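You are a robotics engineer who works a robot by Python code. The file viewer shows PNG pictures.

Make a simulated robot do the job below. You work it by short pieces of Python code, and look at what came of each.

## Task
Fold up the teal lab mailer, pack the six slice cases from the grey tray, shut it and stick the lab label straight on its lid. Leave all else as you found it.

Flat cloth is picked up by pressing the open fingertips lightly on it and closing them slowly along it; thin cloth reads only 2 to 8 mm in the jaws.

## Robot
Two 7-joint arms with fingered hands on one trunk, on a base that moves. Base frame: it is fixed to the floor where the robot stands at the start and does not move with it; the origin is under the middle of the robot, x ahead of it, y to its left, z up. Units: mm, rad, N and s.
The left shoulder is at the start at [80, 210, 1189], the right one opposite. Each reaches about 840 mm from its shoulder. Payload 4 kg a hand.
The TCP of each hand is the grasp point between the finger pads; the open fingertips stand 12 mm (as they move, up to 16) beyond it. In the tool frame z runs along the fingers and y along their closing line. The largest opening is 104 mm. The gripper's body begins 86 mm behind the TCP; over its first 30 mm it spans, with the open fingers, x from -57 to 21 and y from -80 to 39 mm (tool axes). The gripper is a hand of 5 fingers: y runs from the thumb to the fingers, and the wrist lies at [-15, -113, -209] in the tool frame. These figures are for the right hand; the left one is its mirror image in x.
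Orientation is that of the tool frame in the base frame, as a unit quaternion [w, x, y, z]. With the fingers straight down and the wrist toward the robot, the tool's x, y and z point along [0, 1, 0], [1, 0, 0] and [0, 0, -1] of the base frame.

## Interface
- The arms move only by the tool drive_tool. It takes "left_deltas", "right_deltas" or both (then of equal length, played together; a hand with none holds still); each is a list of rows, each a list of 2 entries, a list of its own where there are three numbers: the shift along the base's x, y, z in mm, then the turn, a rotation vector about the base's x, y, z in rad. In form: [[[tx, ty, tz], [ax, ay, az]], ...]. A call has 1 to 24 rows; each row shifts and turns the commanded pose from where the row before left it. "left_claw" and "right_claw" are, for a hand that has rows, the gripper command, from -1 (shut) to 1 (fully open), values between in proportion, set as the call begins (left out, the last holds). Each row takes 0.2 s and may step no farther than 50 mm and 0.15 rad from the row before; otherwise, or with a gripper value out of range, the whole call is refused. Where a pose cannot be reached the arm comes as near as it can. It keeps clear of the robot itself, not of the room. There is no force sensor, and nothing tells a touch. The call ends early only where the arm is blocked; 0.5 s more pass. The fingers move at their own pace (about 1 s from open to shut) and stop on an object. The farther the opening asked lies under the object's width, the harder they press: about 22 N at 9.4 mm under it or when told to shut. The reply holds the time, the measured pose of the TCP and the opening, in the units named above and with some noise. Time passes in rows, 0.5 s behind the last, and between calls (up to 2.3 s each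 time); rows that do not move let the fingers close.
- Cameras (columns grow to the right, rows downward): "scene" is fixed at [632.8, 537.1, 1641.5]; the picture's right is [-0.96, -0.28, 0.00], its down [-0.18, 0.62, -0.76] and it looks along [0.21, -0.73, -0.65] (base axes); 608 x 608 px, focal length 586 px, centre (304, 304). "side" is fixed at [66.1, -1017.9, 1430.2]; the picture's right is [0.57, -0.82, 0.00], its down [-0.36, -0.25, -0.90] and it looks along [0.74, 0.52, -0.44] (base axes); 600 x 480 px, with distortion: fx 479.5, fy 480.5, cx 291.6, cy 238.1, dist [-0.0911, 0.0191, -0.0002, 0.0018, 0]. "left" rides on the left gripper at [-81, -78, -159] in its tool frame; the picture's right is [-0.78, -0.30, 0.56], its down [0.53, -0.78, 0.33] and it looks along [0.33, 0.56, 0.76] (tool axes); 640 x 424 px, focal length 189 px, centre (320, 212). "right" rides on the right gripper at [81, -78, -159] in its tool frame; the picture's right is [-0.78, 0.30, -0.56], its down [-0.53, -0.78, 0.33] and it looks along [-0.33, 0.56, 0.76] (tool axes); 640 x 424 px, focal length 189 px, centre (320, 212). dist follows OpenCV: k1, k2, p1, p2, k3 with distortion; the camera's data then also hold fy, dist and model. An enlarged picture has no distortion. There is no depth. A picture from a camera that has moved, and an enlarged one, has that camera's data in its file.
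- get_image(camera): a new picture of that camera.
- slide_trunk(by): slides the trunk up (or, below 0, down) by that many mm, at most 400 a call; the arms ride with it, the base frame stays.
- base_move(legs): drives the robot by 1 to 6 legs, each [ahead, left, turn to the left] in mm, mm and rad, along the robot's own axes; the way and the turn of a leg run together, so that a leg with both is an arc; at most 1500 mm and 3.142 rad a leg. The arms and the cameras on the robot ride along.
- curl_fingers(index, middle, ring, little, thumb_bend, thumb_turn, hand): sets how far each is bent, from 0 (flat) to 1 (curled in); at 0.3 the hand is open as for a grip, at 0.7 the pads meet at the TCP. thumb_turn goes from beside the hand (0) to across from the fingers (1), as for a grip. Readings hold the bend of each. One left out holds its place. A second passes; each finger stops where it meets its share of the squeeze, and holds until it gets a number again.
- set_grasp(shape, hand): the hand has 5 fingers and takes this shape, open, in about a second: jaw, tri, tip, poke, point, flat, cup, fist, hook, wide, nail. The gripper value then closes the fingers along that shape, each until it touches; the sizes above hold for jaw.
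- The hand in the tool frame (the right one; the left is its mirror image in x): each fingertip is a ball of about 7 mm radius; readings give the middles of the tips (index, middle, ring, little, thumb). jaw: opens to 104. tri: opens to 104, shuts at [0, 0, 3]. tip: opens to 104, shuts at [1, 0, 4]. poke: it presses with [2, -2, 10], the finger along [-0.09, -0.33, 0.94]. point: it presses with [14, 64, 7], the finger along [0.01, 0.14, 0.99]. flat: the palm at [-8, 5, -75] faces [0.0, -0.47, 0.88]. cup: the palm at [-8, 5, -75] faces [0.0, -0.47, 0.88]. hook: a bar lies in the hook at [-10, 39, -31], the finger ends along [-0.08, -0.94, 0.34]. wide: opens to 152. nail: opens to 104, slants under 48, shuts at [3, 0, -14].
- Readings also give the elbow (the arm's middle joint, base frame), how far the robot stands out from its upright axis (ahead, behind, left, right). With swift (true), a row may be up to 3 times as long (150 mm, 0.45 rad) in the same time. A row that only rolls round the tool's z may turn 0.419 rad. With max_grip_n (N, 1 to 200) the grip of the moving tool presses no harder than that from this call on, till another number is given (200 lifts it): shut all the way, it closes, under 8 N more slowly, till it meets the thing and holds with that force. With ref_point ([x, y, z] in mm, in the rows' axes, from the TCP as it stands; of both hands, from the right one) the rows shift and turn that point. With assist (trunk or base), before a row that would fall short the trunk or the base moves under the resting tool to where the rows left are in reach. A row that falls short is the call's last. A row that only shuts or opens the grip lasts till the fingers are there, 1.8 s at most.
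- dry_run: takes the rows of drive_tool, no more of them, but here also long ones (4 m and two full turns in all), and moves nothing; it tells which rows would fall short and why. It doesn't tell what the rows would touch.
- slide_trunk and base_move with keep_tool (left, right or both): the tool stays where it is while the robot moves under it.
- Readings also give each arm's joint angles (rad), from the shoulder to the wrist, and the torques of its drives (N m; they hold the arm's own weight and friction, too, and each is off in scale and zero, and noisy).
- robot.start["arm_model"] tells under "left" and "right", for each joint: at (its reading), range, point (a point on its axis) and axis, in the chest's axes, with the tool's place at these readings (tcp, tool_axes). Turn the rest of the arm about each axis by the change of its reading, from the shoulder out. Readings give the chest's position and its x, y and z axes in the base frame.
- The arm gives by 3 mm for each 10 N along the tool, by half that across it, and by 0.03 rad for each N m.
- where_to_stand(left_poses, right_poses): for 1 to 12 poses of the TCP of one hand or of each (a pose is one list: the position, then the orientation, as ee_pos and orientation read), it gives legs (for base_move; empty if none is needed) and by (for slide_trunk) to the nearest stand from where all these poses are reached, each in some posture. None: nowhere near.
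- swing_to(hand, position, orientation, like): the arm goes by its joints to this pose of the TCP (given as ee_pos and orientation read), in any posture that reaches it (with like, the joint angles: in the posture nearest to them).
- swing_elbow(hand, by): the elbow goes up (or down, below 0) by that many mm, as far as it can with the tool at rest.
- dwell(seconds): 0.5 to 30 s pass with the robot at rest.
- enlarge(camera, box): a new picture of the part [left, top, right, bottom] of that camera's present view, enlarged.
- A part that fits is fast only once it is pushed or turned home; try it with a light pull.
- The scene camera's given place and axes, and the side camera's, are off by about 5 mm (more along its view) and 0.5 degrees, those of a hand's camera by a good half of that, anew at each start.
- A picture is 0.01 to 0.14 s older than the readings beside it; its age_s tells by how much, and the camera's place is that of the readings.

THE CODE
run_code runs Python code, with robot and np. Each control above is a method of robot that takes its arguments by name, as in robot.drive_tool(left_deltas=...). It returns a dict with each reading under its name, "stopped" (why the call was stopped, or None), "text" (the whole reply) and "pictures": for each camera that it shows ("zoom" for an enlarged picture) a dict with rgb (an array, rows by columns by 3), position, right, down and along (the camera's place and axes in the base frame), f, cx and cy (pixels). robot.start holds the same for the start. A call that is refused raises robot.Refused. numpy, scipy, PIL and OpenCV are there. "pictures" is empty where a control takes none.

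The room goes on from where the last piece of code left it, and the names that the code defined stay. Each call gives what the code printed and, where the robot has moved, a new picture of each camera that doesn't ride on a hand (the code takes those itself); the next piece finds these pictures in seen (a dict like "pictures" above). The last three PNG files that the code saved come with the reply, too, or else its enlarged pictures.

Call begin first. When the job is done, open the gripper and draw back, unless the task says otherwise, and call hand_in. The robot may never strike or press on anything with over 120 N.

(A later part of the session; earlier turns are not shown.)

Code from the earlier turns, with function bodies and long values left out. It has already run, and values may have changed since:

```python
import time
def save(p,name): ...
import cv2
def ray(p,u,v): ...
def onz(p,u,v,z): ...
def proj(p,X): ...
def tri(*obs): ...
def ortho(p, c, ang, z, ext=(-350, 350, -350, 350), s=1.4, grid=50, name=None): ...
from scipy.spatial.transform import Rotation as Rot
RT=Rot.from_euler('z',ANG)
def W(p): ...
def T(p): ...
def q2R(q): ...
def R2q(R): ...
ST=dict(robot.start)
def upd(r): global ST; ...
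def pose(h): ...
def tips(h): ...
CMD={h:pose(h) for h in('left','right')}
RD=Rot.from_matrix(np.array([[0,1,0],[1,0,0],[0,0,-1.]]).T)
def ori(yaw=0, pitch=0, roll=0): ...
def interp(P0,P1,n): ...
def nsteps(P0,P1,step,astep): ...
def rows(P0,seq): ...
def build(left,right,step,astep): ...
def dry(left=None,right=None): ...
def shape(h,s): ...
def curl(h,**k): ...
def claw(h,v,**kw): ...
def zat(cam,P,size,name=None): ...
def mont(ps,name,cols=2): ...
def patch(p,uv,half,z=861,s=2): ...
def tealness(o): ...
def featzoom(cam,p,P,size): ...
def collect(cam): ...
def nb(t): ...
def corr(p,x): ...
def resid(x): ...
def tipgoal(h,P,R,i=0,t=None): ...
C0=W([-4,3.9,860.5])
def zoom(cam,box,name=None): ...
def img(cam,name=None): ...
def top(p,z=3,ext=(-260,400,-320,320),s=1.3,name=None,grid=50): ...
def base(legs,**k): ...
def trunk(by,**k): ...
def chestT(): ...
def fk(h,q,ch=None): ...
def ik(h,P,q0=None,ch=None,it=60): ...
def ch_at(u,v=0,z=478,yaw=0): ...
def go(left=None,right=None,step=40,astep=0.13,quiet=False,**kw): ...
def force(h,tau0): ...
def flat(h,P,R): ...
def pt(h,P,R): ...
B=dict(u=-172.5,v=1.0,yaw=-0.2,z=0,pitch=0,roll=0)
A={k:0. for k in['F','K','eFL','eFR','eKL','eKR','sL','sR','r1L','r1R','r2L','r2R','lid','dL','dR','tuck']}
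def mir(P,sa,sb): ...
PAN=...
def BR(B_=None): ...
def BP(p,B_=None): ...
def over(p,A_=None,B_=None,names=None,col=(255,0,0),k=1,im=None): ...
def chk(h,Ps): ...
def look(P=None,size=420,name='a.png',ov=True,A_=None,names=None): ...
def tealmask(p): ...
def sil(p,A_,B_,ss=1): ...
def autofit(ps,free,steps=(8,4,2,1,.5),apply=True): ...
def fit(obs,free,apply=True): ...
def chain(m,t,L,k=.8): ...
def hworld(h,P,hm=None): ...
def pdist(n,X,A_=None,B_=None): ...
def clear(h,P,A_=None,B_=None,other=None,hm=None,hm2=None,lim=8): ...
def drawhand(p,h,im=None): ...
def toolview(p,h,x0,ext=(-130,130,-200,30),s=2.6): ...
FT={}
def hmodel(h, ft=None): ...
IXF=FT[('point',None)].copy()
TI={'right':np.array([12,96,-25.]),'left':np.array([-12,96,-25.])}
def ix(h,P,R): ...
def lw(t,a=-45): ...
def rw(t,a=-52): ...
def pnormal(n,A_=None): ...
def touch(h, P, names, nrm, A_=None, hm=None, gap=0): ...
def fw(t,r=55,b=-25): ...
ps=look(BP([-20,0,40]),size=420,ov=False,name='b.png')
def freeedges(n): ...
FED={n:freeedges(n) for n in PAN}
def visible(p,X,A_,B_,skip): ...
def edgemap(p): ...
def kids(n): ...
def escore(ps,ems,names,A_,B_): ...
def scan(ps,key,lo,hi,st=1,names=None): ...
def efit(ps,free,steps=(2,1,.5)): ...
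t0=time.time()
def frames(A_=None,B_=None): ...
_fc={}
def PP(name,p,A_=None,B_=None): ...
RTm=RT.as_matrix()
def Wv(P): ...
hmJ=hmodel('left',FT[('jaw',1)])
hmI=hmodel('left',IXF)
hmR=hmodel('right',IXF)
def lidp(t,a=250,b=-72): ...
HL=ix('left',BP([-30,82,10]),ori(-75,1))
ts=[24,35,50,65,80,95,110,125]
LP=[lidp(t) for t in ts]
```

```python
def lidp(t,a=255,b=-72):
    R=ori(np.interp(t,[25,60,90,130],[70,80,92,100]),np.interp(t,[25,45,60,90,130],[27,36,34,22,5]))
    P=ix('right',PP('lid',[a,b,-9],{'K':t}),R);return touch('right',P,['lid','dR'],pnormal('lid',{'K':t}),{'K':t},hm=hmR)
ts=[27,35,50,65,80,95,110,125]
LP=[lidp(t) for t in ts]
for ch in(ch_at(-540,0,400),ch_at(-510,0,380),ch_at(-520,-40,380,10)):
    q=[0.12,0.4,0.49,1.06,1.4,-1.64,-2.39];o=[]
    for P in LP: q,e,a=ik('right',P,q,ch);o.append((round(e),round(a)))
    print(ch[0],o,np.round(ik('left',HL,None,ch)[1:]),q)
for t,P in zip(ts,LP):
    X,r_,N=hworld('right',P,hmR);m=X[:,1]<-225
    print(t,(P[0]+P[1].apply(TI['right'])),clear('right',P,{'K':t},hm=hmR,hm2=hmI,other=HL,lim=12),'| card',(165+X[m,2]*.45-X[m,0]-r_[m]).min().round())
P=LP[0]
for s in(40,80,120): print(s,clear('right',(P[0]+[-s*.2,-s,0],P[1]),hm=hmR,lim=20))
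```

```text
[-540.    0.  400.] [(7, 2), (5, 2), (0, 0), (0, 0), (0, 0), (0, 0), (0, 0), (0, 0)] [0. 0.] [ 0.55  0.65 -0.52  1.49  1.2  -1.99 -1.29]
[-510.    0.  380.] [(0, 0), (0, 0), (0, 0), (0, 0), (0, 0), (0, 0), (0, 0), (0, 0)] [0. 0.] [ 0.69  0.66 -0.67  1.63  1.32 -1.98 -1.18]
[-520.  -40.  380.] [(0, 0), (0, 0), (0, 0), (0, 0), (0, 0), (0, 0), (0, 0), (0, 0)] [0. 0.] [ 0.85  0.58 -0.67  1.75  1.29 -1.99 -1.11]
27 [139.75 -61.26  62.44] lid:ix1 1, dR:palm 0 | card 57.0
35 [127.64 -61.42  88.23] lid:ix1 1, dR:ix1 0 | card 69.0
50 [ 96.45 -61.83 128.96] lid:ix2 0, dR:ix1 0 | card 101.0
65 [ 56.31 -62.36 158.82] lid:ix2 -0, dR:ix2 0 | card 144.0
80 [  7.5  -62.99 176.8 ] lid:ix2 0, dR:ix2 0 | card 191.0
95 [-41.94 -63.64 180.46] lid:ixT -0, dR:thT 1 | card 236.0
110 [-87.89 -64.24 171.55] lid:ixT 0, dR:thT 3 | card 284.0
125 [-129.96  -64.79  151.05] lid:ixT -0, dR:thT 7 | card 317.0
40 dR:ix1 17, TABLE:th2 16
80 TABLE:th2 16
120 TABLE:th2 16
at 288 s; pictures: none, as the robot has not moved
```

```python
go(left=[(CMD['left'][0]+[0,0,130],None),([-300,260,250],ori(-60,0))],right=[([-340,-220,100],ori(30,15)),([-300,-330,240],ori(60,20))])
shape('left','point');curl('left',index=0)
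base([[150,0,0]]);trunk(-95)
print(ST['left_fingertips'],ST['right_fingertips'])
ps=look(BP([30,0,40]),size=520,ov=False);efit(ps,['u','v','yaw','F','K'])
HL=ix('left',BP([-30,82,10]),ori(-75,1))
go(left=[(HL[0]+[0,0,130],HL[1]),(HL[0]+[0,0,10],HL[1])]);tau0=np.array(ST['left_joint torques'])
go(left=(HL[0]+[0,0,-11],HL[1]),step=6);print(force('left',tau0),tips('left'))
ts=[27,35,42,50,57,65,72,80,88,95,103,110,118,125]
LP=[lidp(t) for t in ts];P=LP[0]
go(right=[(P[0]+[-60,-130,70],P[1]),(P[0]+[-24,-110,0],P[1])],step=30)
go(right=P,step=20)
go(right=LP[1:6],step=14)
ps=look(BP([60,-20,90]),size=520,A_={'K':65})
```

```text
left at [-298.08  260.4   250.7 ] err [1.92 0.4  0.7 ] aerr [-0.2 -0.2 -0.1] w 99.1
right at [-298.97 -329.9   238.  ] err [ 1.03  0.1  -2.  ] aerr [0.2 0.2 0.1] w 50.5
robot [-510.68    0.49] 0.021543694397784044
chest z 1242.3
[[-11.9, 95.6, -25.0], [10.7, -6.8, -57.9], [24.5, -10.2, -61.4], [36.9, -9.6, -66.9], [-18.4, 30.6, -26.7]] [[11.4, 96.3, -24.9], [-11.0, -6.5, -57.8], [-23.2, -10.1, -61.6], [-36.8, -10.2, -67.6], [18.1, 30.3, -26.7]]
{'u': -108.0, 'v': 7.5, 'yaw': 0.8, 'F': 84.5, 'K': 30.5} 587
left at [-153.52  182.62   -6.8 ] err [-1.31 -1.88 -0.13] aerr [ 0.1  0.1 -0.1] w 50.4
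left at [-153.82  185.08  -20.4 ] err [-1.61  0.58  7.27] aerr [-0.8  0.1 -0.1] w 48.0
[-2.57  6.49 26.8 ] [[-139.92   89.02    7.48]
 [-145.44  196.16   37.22]
 [-132.99  203.1    40.55]
 [-120.87  205.88   46.02]
 [-162.56  148.88   11.98]]
['right hand out of reach, approached as far as the arm can: row 6 (row 6: joint 1, 2 at its end (1 is at the shoulder); short by 10.0 mm and 0.017 rad)']
{'right': array([ -15.47, -288.27,   95.1 ])}
Traceback (most recent call last):
  File "code52", line 11, in <module>
    go(right=[(P[0]+[-60,-130,70],P[1]),(P[0]+[-24,-110,0],P[1])],step=30)
    ~~^^^^^^^^^^^^^^^^^^^^^^^^^^^^^^^^^^^^^^^^^^^^^^^^^^^^^^^^^^^^^^^^^^^^
  File "code20", line 10, in go
    print({h:pose(h)[0] for h in seq}); raise RuntimeError('stopped')
                                        ^^^^^^^^^^^^^^^^^^^^^^^^^^^^^
RuntimeError: stopped
at 306 s; pictures: scene, side, a.png
```

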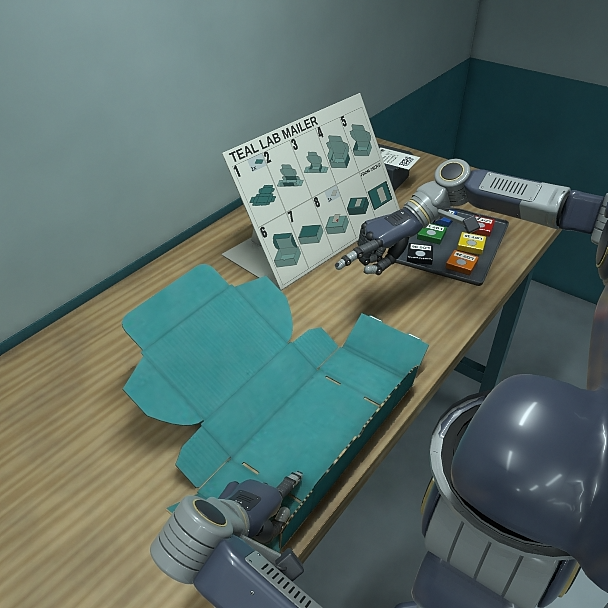

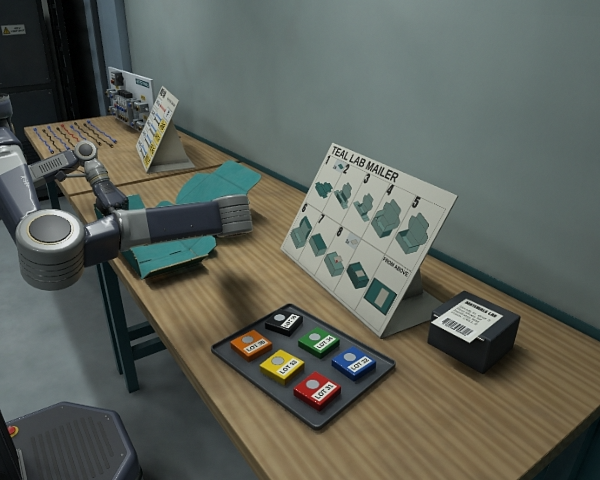

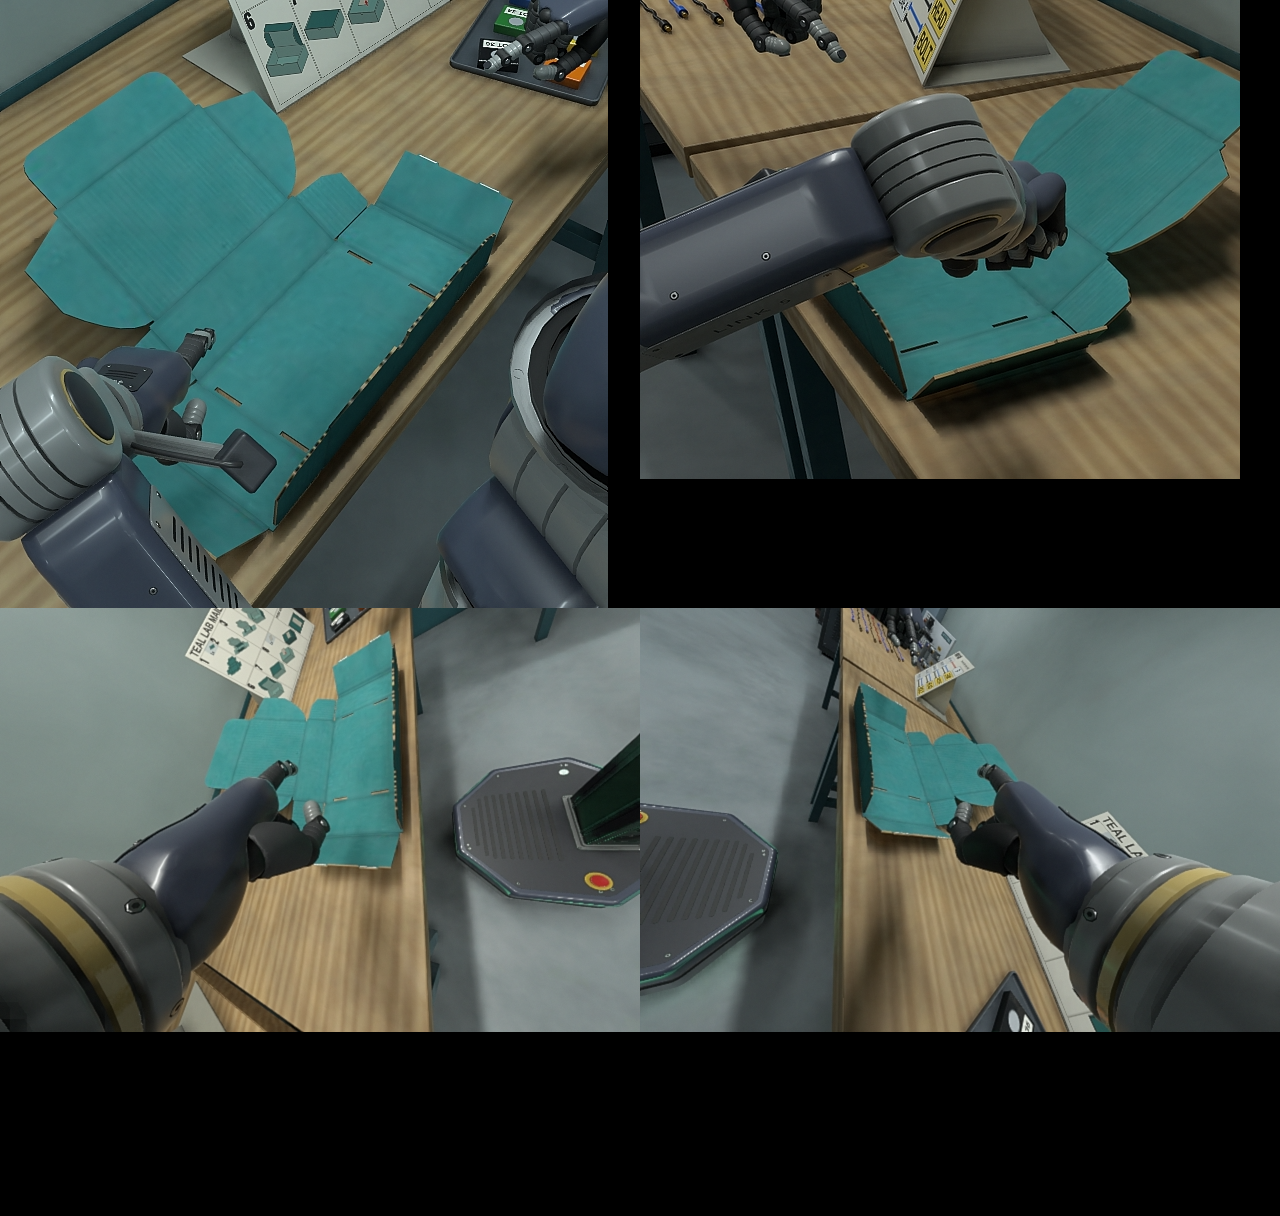

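```python
print(ST['right_joint angles'],ST['left_joint angles'])
def swing(h,P,like=None):
    k={} if like is None else {'like':[float(x) for x in like]}
    r=upd(robot.swing_to(hand=h,position=[float(x) for x in W(P[0])],orientation=R2q(RT*P[1]),**k));CMD[h]=pose(h);print(h,pose(h)[0],ST[h+'_joint angles']);return r
go(right=([-110,-330,220],ori(60,20)))
Pt=(np.array([-60,-280,230.]),ori(65,20));q,e,a=ik('right',Pt,[0.12,0.4,0.49,1.06,1.4,-1.64,-2.39]);print(q,e,a)
swing('right',Pt,q);
```

```text
[-1.862, -1.15, 1.606, 1.241, 2.244, -1.189, -1.477] [1.607, 0.335, -1.497, 1.787, 1.004, -1.611, -1.246]
right at [-107.4  -332.01  222.1 ] err [ 2.6  -2.01  2.1 ] aerr [ 0.1 -0.3 -0.1] w 50.5
[ 0.8   0.81 -0.24  1.57  1.39 -1.99 -0.89] 0.0038936106734851787 0.0010586497142862736
Traceback (most recent call last):
  File "code53", line 7, in <module>
    swing('right',Pt,q);
    ~~~~~^^^^^^^^^^^^^^
  File "code53", line 4, in swing
    r=upd(robot.swing_to(hand=h,position=[float(x) for x in W(P[0])],orientation=R2q(RT*P[1]),**k));CMD[h]=pose(h);print(h,pose(h)[0],ST[h+'_joint angles']);return r
          ~~~~~~~~~~~~~~^^^^^^^^^^^^^^^^^^^^^^^^^^^^^^^^^^^^^^^^^^^^^^^^^^^^^^^^^^^^^^^^^^^^^^^^^^
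Refused: it found no way there; nothing moved
at 307 s; pictures: scene, side
```

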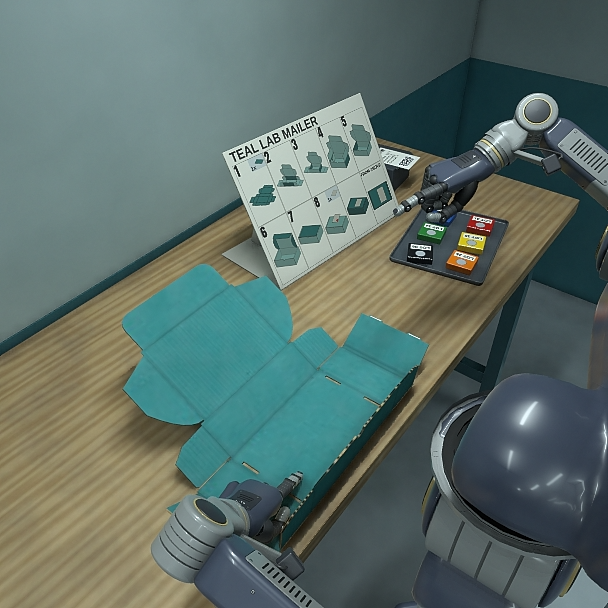

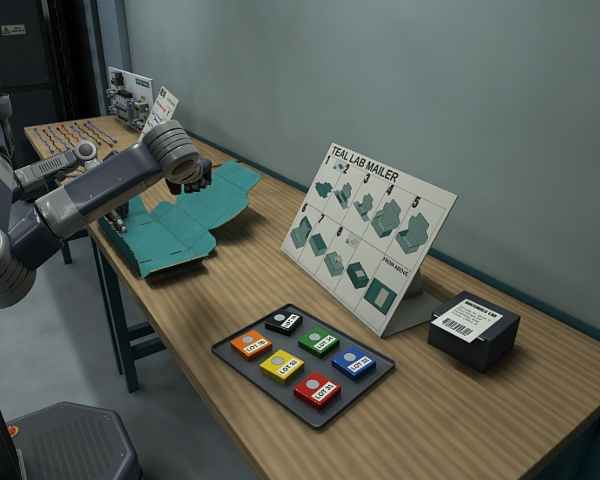

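```python
print(ST['right_joint angles'],T(ST['right_elbow']),chestT()[0])
qn=np.array([0.0,0.3,0.0,1.7,0.2,-1.2,-0.6]);p_,Rm,pts,_=fk('right',qn);print(p_,pts[3],pts[5])
for qn in([-0.3,0.5,0,1.7,0.6,-1.4,-1.0],[0,0.5,0,1.7,0.8,-1.5,-1.0],[-0.3,0.7,0,1.6,0.2,-1.6,-0.6]):
    p_,Rm,pts,_=fk('right',np.array(qn));print(qn,p_,pts[3],pts[5])
    if p_[2]<170 or p_[0]>40: continue
    try:
        swing('right',(p_,Rot.from_matrix(Rm)),qn);break
    except robot.Refused as e: print(e)
```

```text
[-1.559, -1.157, 1.97, 1.653, 2.035, -1.461, -1.011] [-457.97 -482.48  256.7 ] [-516.61   -2.75  383.  ]
[  35.68 -175.44   47.07] [-370.41 -212.99   91.01] [-106.38 -213.83  234.78]
[-0.3, 0.5, 0, 1.7, 0.6, -1.4, -1.0] [ -8.73  40.64 141.34] [-319.27 -175.84  110.81] [ -99.17 -108.35  304.17]
[0, 0.5, 0, 1.7, 0.8, -1.5, -1.0] [ 11.65 -59.24 149.62] [-313.74 -213.18  110.82] [ -83.56 -213.91  304.22]
[-0.3, 0.7, 0, 1.6, 0.2, -1.6, -0.6] [ 35.32 -26.48 155.23] [-269.92 -160.72  141.48] [-69.37 -99.19 356.83]
at 307 s; pictures: none, as the robot has not moved
```

```python
for qn in([0.3,0.15,0,2.3,0.3,-1.0,-0.5],[0.3,0.05,0,2.3,0.6,-1.0,-0.8],[0.5,0.3,0,2.2,0.8,-1.2,-0.8]):
    p_,Rm,pts,_=fk('right',np.array(qn));print(qn,p_,pts[3],pts[5])
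    if p_[2]<190 or p_[0]>30: continue
    try:
        swing('right',(p_,Rot.from_matrix(Rm)),qn);break
    except robot.Refused as e: print(e)
```

```text
[0.3, 0.15, 0, 2.3, 0.3, -1.0, -0.5] [ -18.16 -281.    268.  ] [-416.02 -220.26   83.77] [-248.83 -272.78  328.05]
it found no way there; nothing moved
[0.3, 0.05, 0, 2.3, 0.6, -1.0, -0.8] [ -29.9  -225.63  243.89] [-444.69 -211.29   82.68] [-255.07 -270.81  308.27]
it found no way there; nothing moved
[0.5, 0.3, 0, 2.2, 0.8, -1.2, -0.8] [ -12.51 -270.1   283.08] [-379.02 -246.33   90.99] [-236.53 -325.15  343.71]
it found no way there; nothing moved
at 307 s; pictures: scene, side
```

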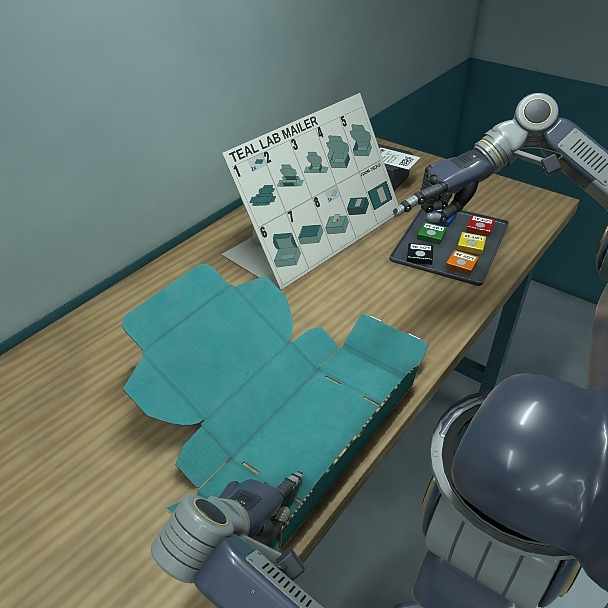

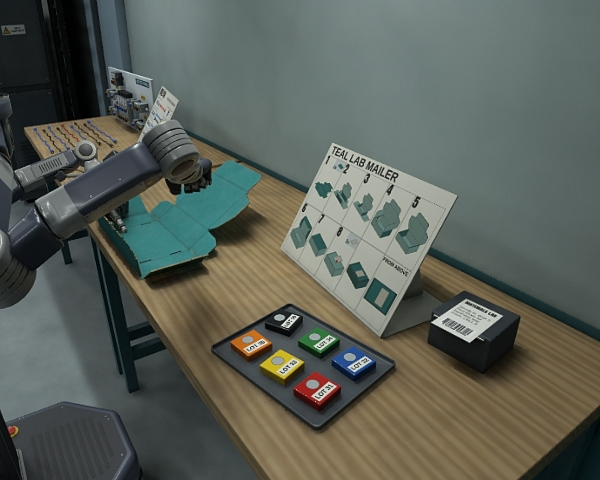

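```python
r=upd(robot.swing_elbow(hand='right',by=-200));CMD['right']=pose('right');print(ST['right_joint angles'],T(ST['right_elbow']),pose('right')[0])
go(right=([-40,-270,230],ori(10,20)));print(ST['right_joint angles'],T(ST['right_elbow']))
r=upd(robot.swing_elbow(hand='right',by=-200));CMD['right']=pose('right');print(ST['right_joint angles'],T(ST['right_elbow']),pose('right')[0])
```

```text
[-1.855, -0.838, 2.512, 1.651, 1.667, -1.848, -0.901] [-388.37 -419.89  169.5 ] [-107.07 -331.77  221.8 ]
right at [ -42.79 -268.44  227.7 ] err [-2.79  1.56 -2.3 ] aerr [-0.1 -0.2 -0.2] w 50.5
[-1.794, -0.88, 2.03, 2.178, 0.846, -1.309, 0.251] [-405.79 -435.9   187.  ]
[-1.854, -0.798, 2.122, 2.176, 0.82, -1.379, 0.182] [-396.74 -417.32  166.9 ] [ -43.2  -268.49  227.5 ]
at 311 s; pictures: scene, side
```

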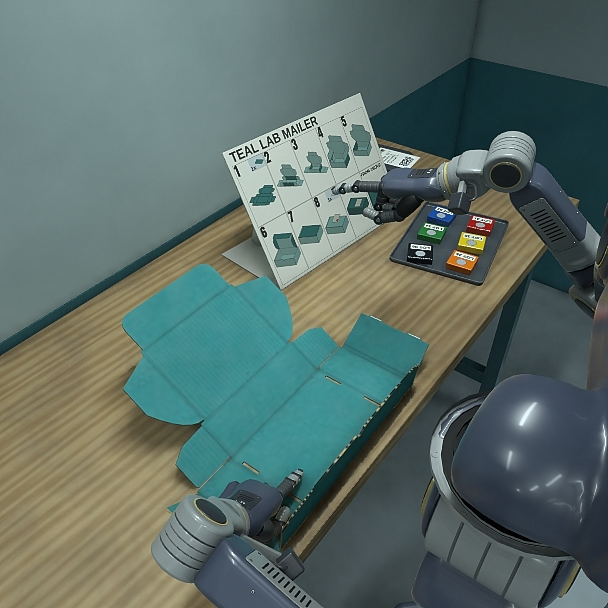

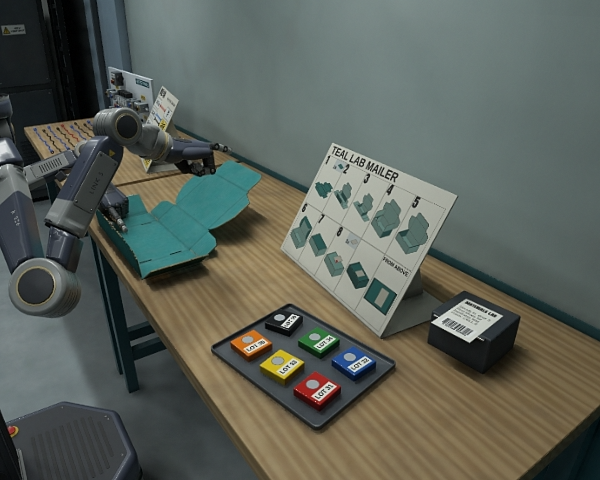

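```python
P=(np.array([-70,-290,150.]),ori(0,50));print(clear('right',P,lim=30))
go(right=P);print(ST['right_joint angles'],T(ST['right_elbow']))
r=upd(robot.swing_elbow(hand='right',by=-200));CMD['right']=pose('right');print(ST['right_joint angles'],T(ST['right_elbow']),pose('right')[0])
```

```text
right at [ -66.85 -291.71  150.  ] err [ 3.15 -1.71  0.  ] aerr [0.  0.2 0.1] w 50.2
[-0.564, -0.595, 0.768, 2.162, 0.717, -0.194, -0.312] [-596.84 -296.7   142.5 ]
[-0.091, -0.424, 0.503, 2.162, 1.121, -0.424, -0.892] [-575.81 -215.26  117.2 ] [ -67.18 -291.41  150.3 ]
at 314 s; pictures: scene, side
```

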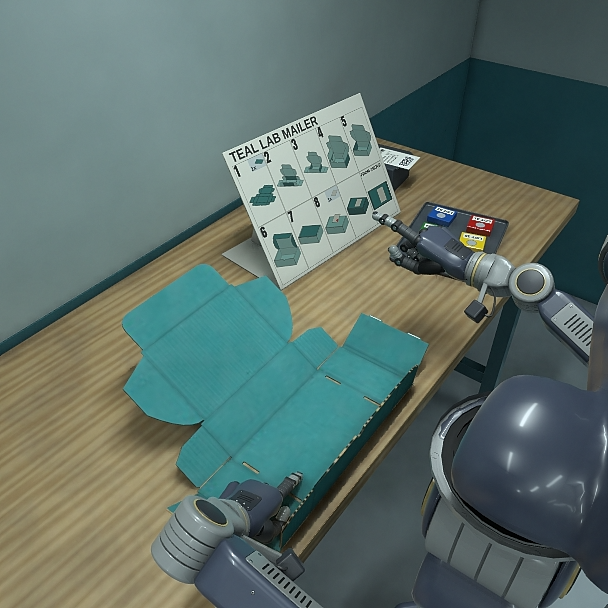

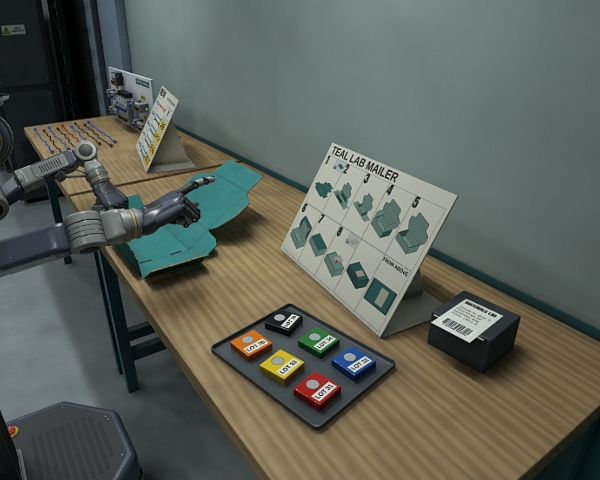

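```python
go(right=([-10,-262,110],ori(0,5)),step=20,astep=.08);print(ST['right_joint angles'],T(ST['right_elbow']))
P=LP[0]
if ST['right_joint angles'][1]>0.1:
    go(right=[(P[0]+[-50,-110,80],P[1]),(P[0]+[-24,-110,0],P[1])],step=30);print(ST['right_joint angles'],T(ST['right_elbow']))
    r=dry(right=LP)
    go(right=P,step=20)
    go(right=LP[1:6],step=14)
    ps=look(BP([60,-20,90]),size=520,A_={'K':65})
```

```text
right at [ -11.39 -259.82  111.7 ] err [-1.39  2.18  1.7 ] aerr [ 0.4 -0.1 -0.2] w 50.2
[-0.059, 0.377, 0.325, 1.934, 0.079, -1.581, -0.257] [-341.68 -200.19   99.  ]
right at [  97.74 -243.33   -7.2 ] err [-4.99  0.9  -2.62] aerr [-0.1  0.2  0.1] w 50.2
[0.389, 1.005, 0.295, 0.244, 0.852, -1.543, -1.92] [-210.78 -298.2   205.1 ]
every row is in reach
right fingertips at the last pose, as now bent (base frame): [[734.0, -83.0, 1011.0], [734.0, -191.0, 1031.0], [747.0, -198.0, 1035.0], [759.0, -201.0, 1039.0], [715.0, -145.0, 1005.0]]
right at [ 123.91 -133.15   -5.9 ] err [-2.83  1.09 -1.32] aerr [-0.   0.4  0. ] w 50.2
right at [  56.97 -128.41   86.2 ] err [-1.74  3.11 -0.55] aerr [ 0.1  0.4 -0.1] w 55.4
at 324 s; pictures: scene, side, a.png
```

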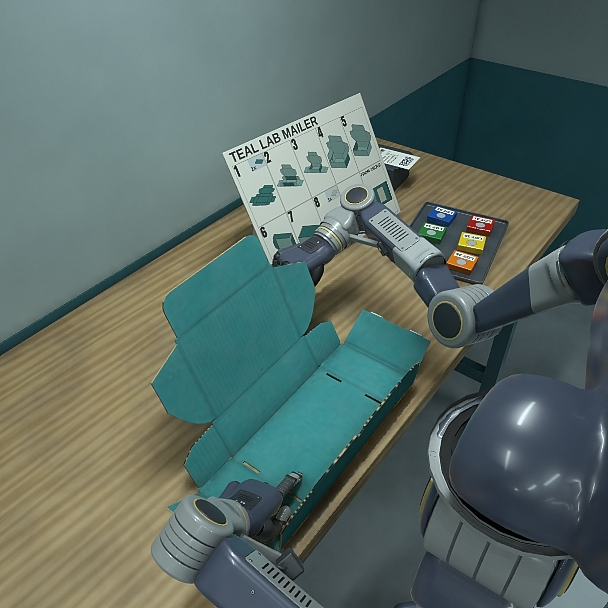

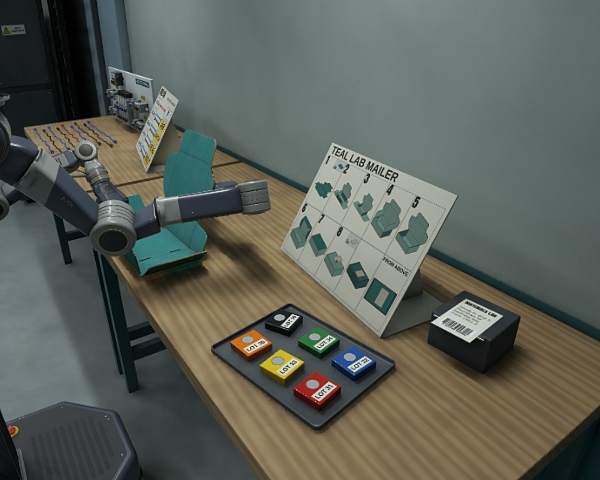

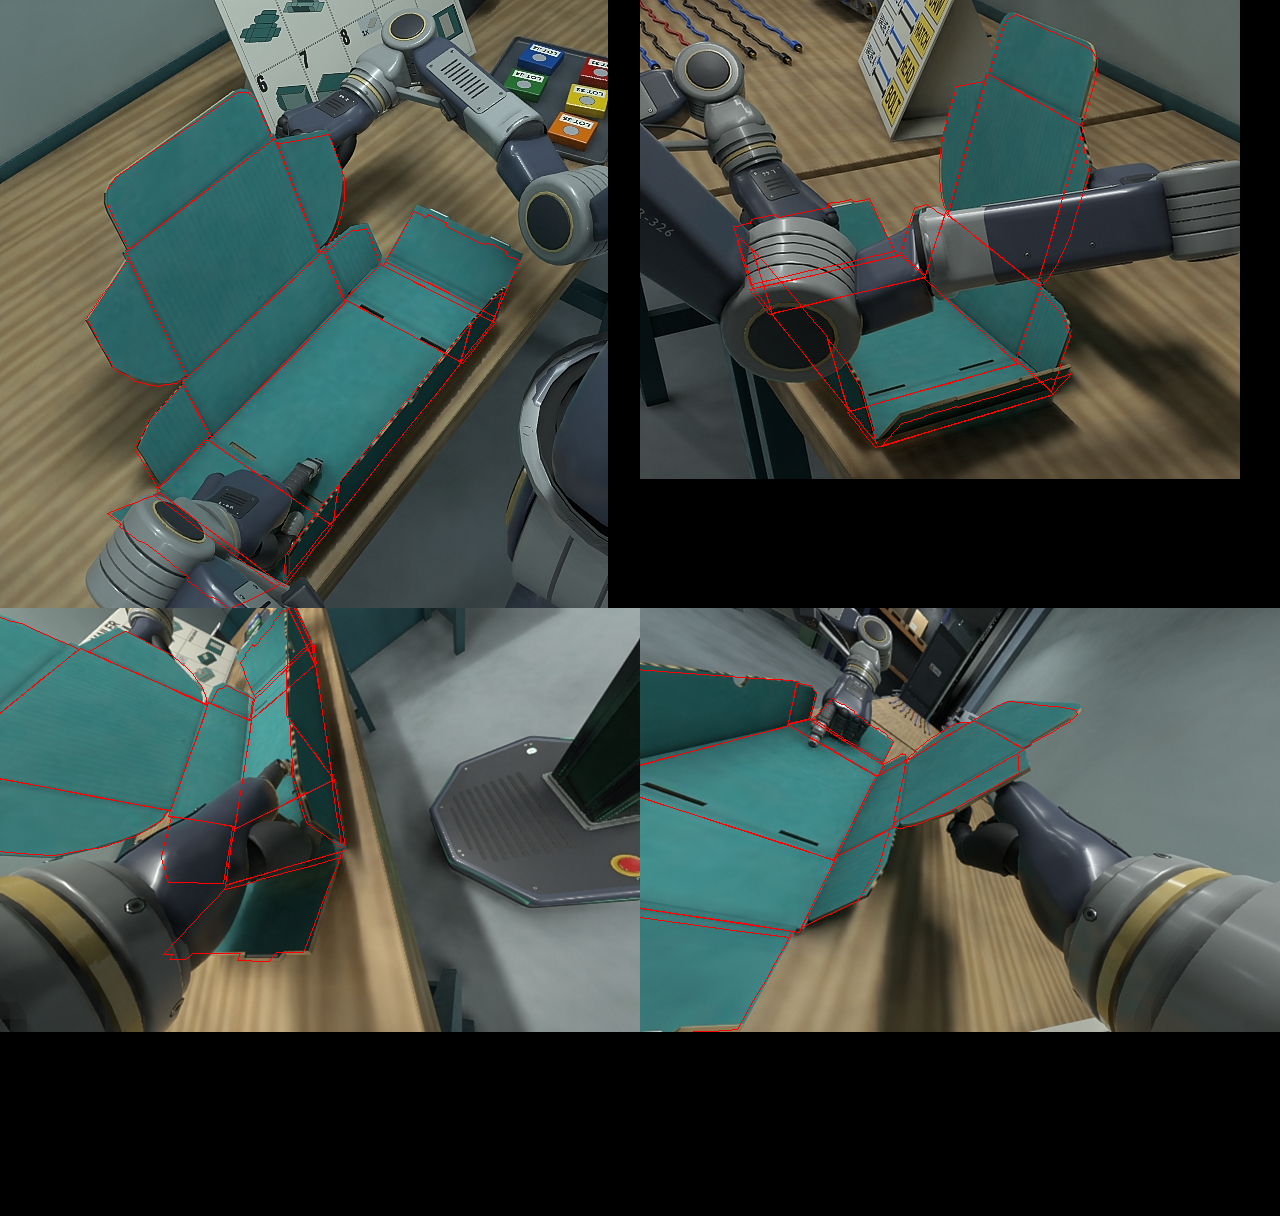

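```python
go(right=LP[6:12],step=14)
A['K']=108;ps=look(BP([30,-20,100]),size=480,ov=False)
efit(ps,['u','v','yaw','K','lid','dR','roll']);mont([over(p) for p in ps],'a.png')
```

```text
right at [ -66.76 -148.47  124.7 ] err [ 0.05  1.55 -0.13] aerr [ 0.4  0.4 -0.1] w 50.9
{'u': -117.0, 'v': 0.0, 'yaw': -2.9, 'K': 108.0, 'lid': 1.0, 'dR': 8.5, 'roll': -0.3} 414
at 327 s; pictures: scene, side, a.png
```

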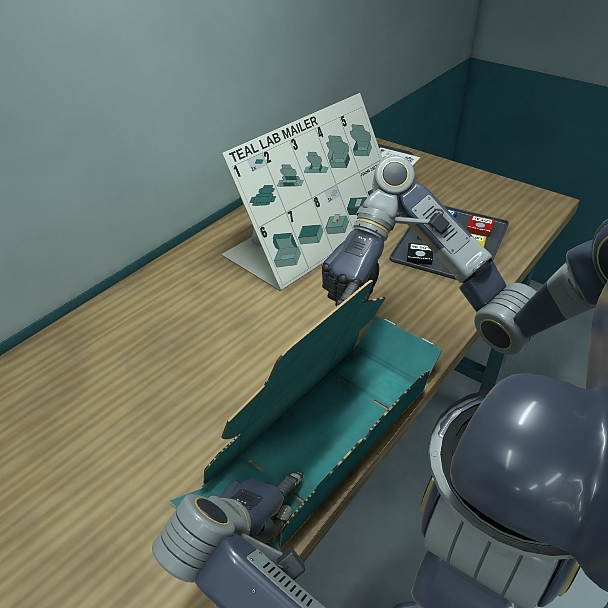

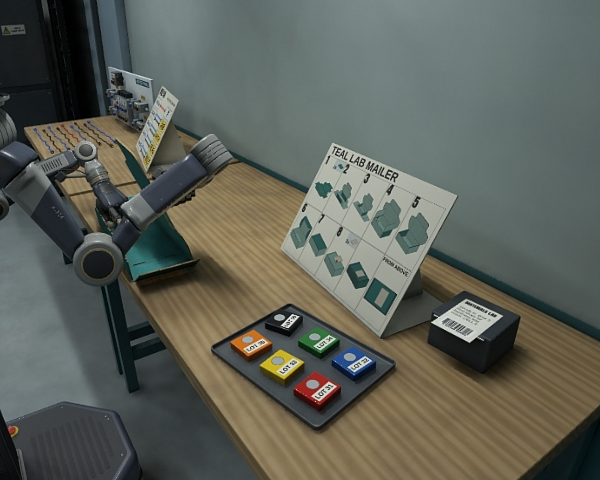

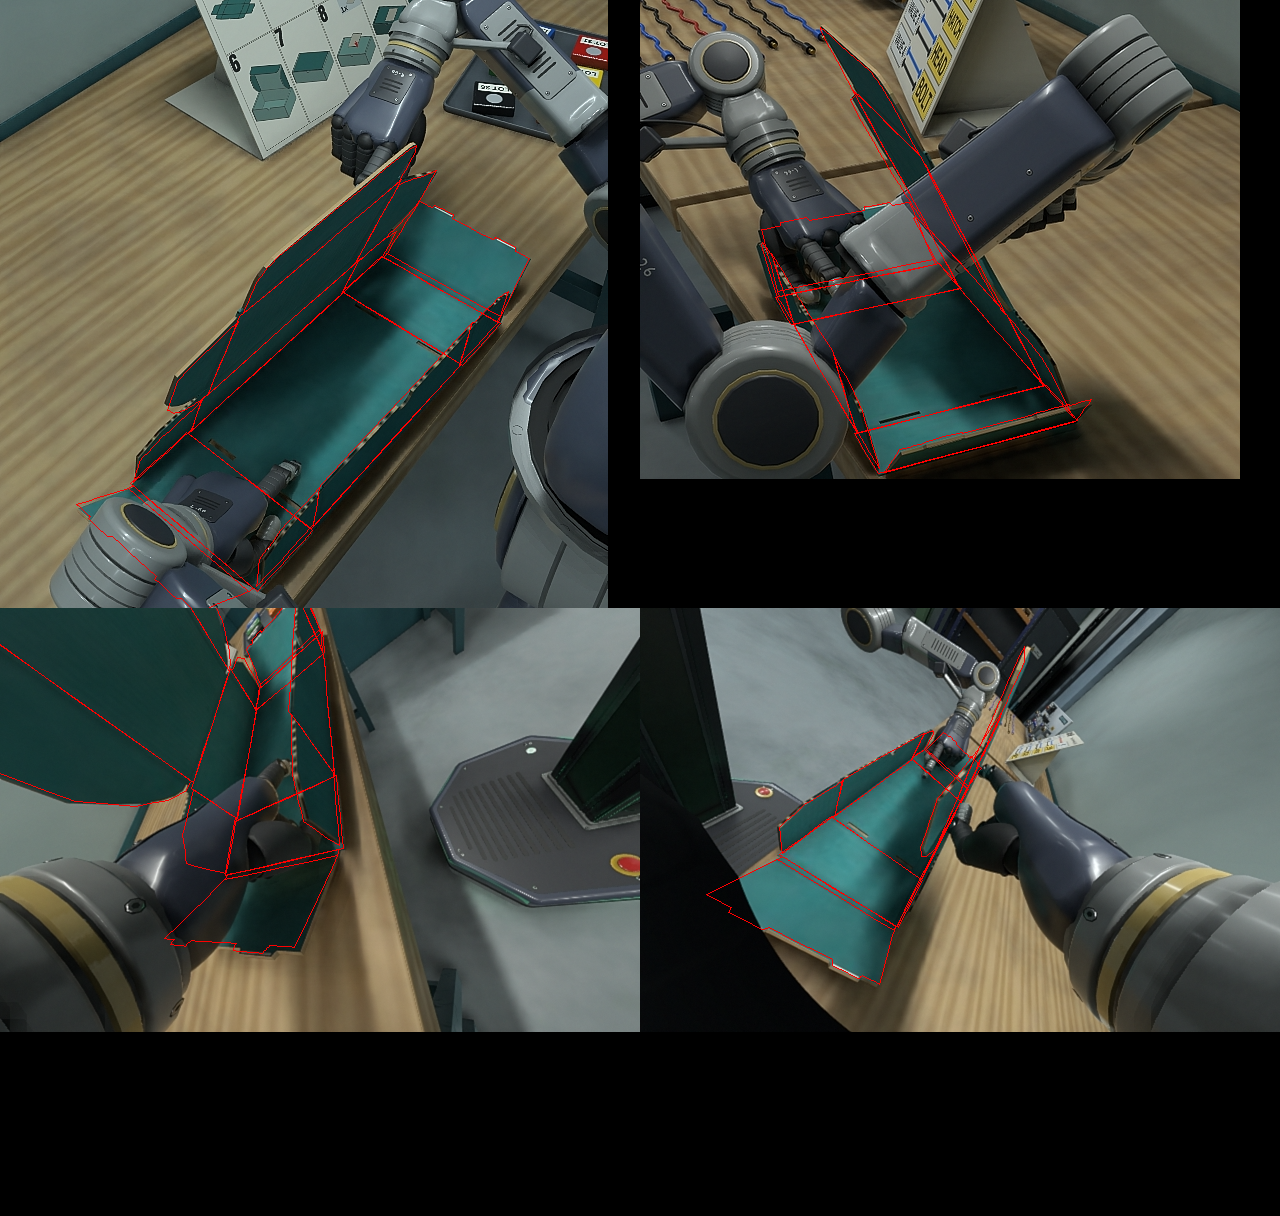

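```python
B['roll']=0
LP=[lidp(t,b=-60) for t in(112,119,126)]
print(clear('left',pose('left'),{'K':128},lim=3))
go(right=LP,step=10)
A['K']=125;ps=look(BP([20,-20,100]),size=480,ov=False)
efit(ps,['u','v','yaw','K','lid']);mont([over(p) for p in ps],'a.png')
go(right=[lidp(t,b=-60) for t in(118,110,102,95,88,80,72)],step=12)
A['K']=88;ps=look(BP([30,-20,100]),size=480,ov=False,name='b.png');scan(ps,'K',75,100)
efit(ps,['u','v','yaw','K','lid','F','dR']);mont([over(p) for p in ps],'b.png')
```

```text
base:ixT -2, sL:th2 1, r2L:ri2 2, TABLE:ixT 1
right at [-118.56 -146.06  114.2 ] err [-1.3   1.99 -0.09] aerr [ 0.2  0.4 -0.5] w 50.4
{'u': -117.5, 'v': 0.0, 'yaw': -2.5, 'K': 126.0, 'lid': 1.0} 443
right at [  26.  -137.3  100.1] err [-1.31  1.36  0.32] aerr [0.1 0.1 0. ] w 50.3
K 78.0 score 208.1 (median 26.2)
{'u': -118.5, 'v': -0.5, 'yaw': -2.5, 'K': 78.0, 'lid': 1.0, 'F': 83.0, 'dR': 13.0} 478
at 332 s; pictures: scene, side, a.png, b.png
```

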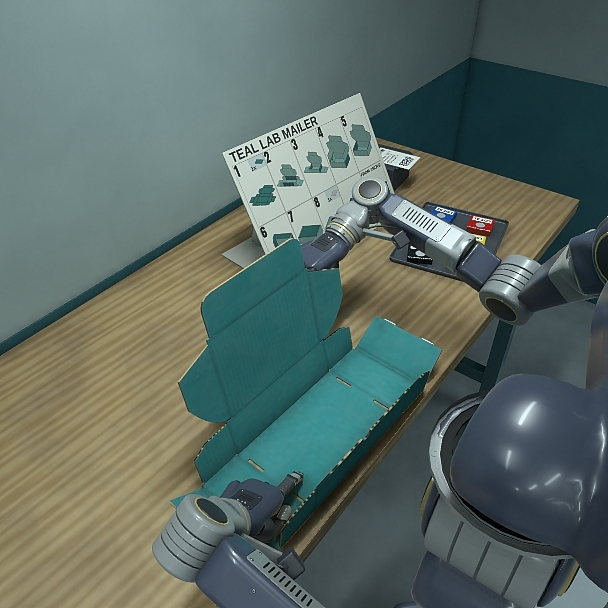

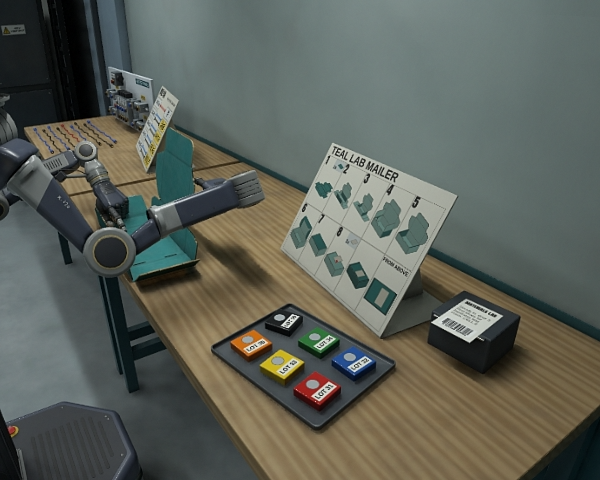

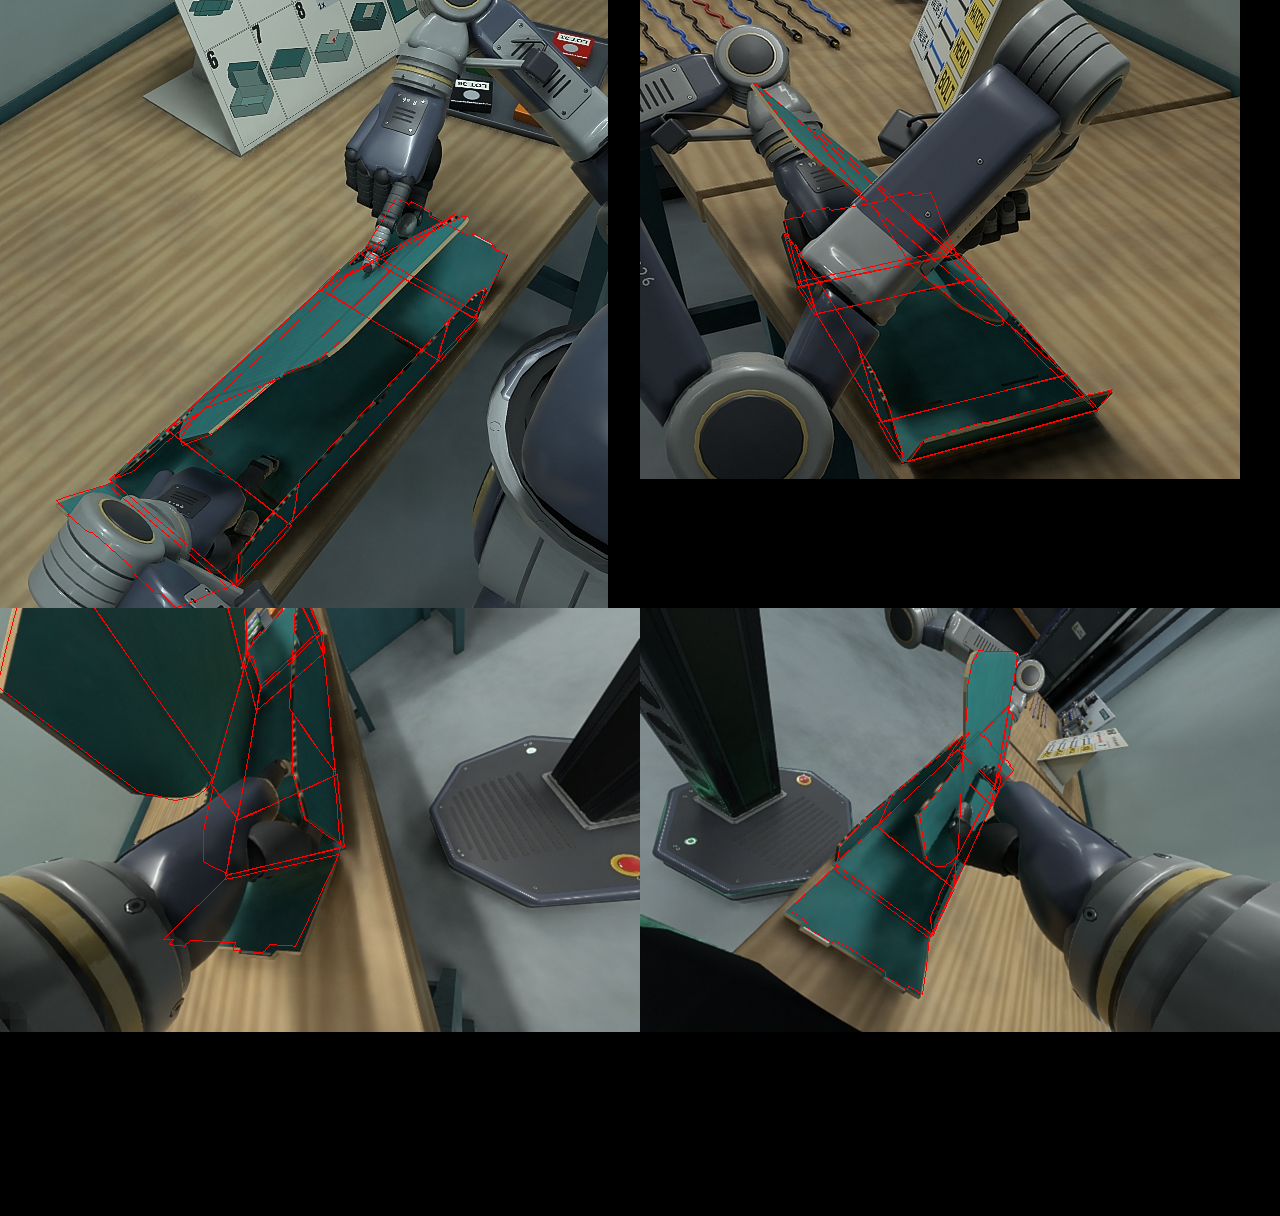

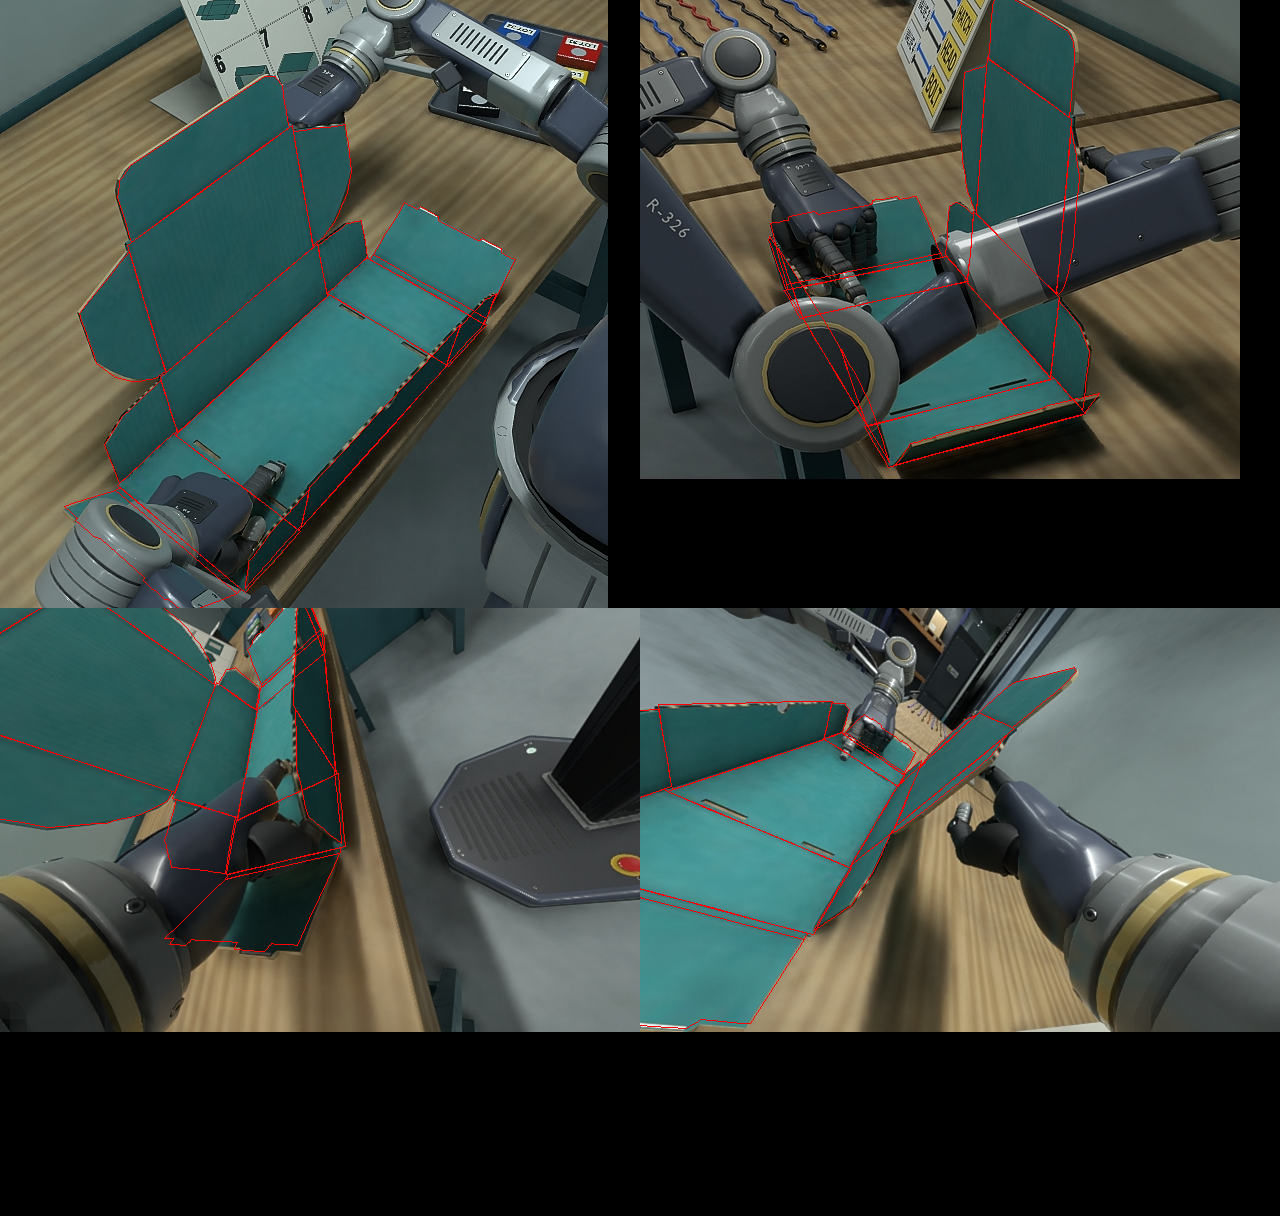

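```python
for k in(130,134,138): print(k,clear('left',pose('left'),{'K':k},lim=5))
go(right=[lidp(t,b=-55) for t in(80,88,95,102,110,118,126,133)],step=14)
A['K']=133;ps=look(BP([20,-20,100]),size=480,ov=False)
efit(ps,['u','v','yaw','K','lid']);mont([over(p) for p in ps],'a.png')
upd(robot.dwell(seconds=6))
go(right=[lidp(t,b=-55) for t in(126,118,110,102,95,88,80,72)],step=12)
A['K']=88;ps=look(BP([30,-20,100]),size=480,ov=False,name='b.png');scan(ps,'K',75,100)
efit(ps,['u','v','yaw','K','lid','F','dR']);mont([over(p) for p in ps],'b.png')
```

```text
130 base:ixT -2, sL:th2 1, r2L:ri2 2, TABLE:ixT 1
134 base:ixT -2, sL:th2 1, r2L:ri2 2, TABLE:ixT 1
138 base:ixT -2, sL:th2 1, r2L:ri2 2, dL:palm 4, TABLE:ixT 1
right at [-134.66 -142.07  104.3 ] err [-0.48  1.49  0.54] aerr [ 0.2  0.3 -0.5] w 50.5
{'u': -118.0, 'v': 0.0, 'yaw': -2.5, 'K': 133.5, 'lid': 1.0} 403
right at [  27.64 -133.77   98.3 ] err [ 0.34 -0.09 -1.4 ] aerr [-0.3  0.6 -0. ] w 50.5
K 100.0 score 47.0 (median 10.5)
{'u': -118.5, 'v': 0.0, 'yaw': -2.7, 'K': 104.0, 'lid': 1.0, 'F': 83.0, 'dR': 9.5} 426
at 346 s; pictures: scene, side, a.png, b.png
```

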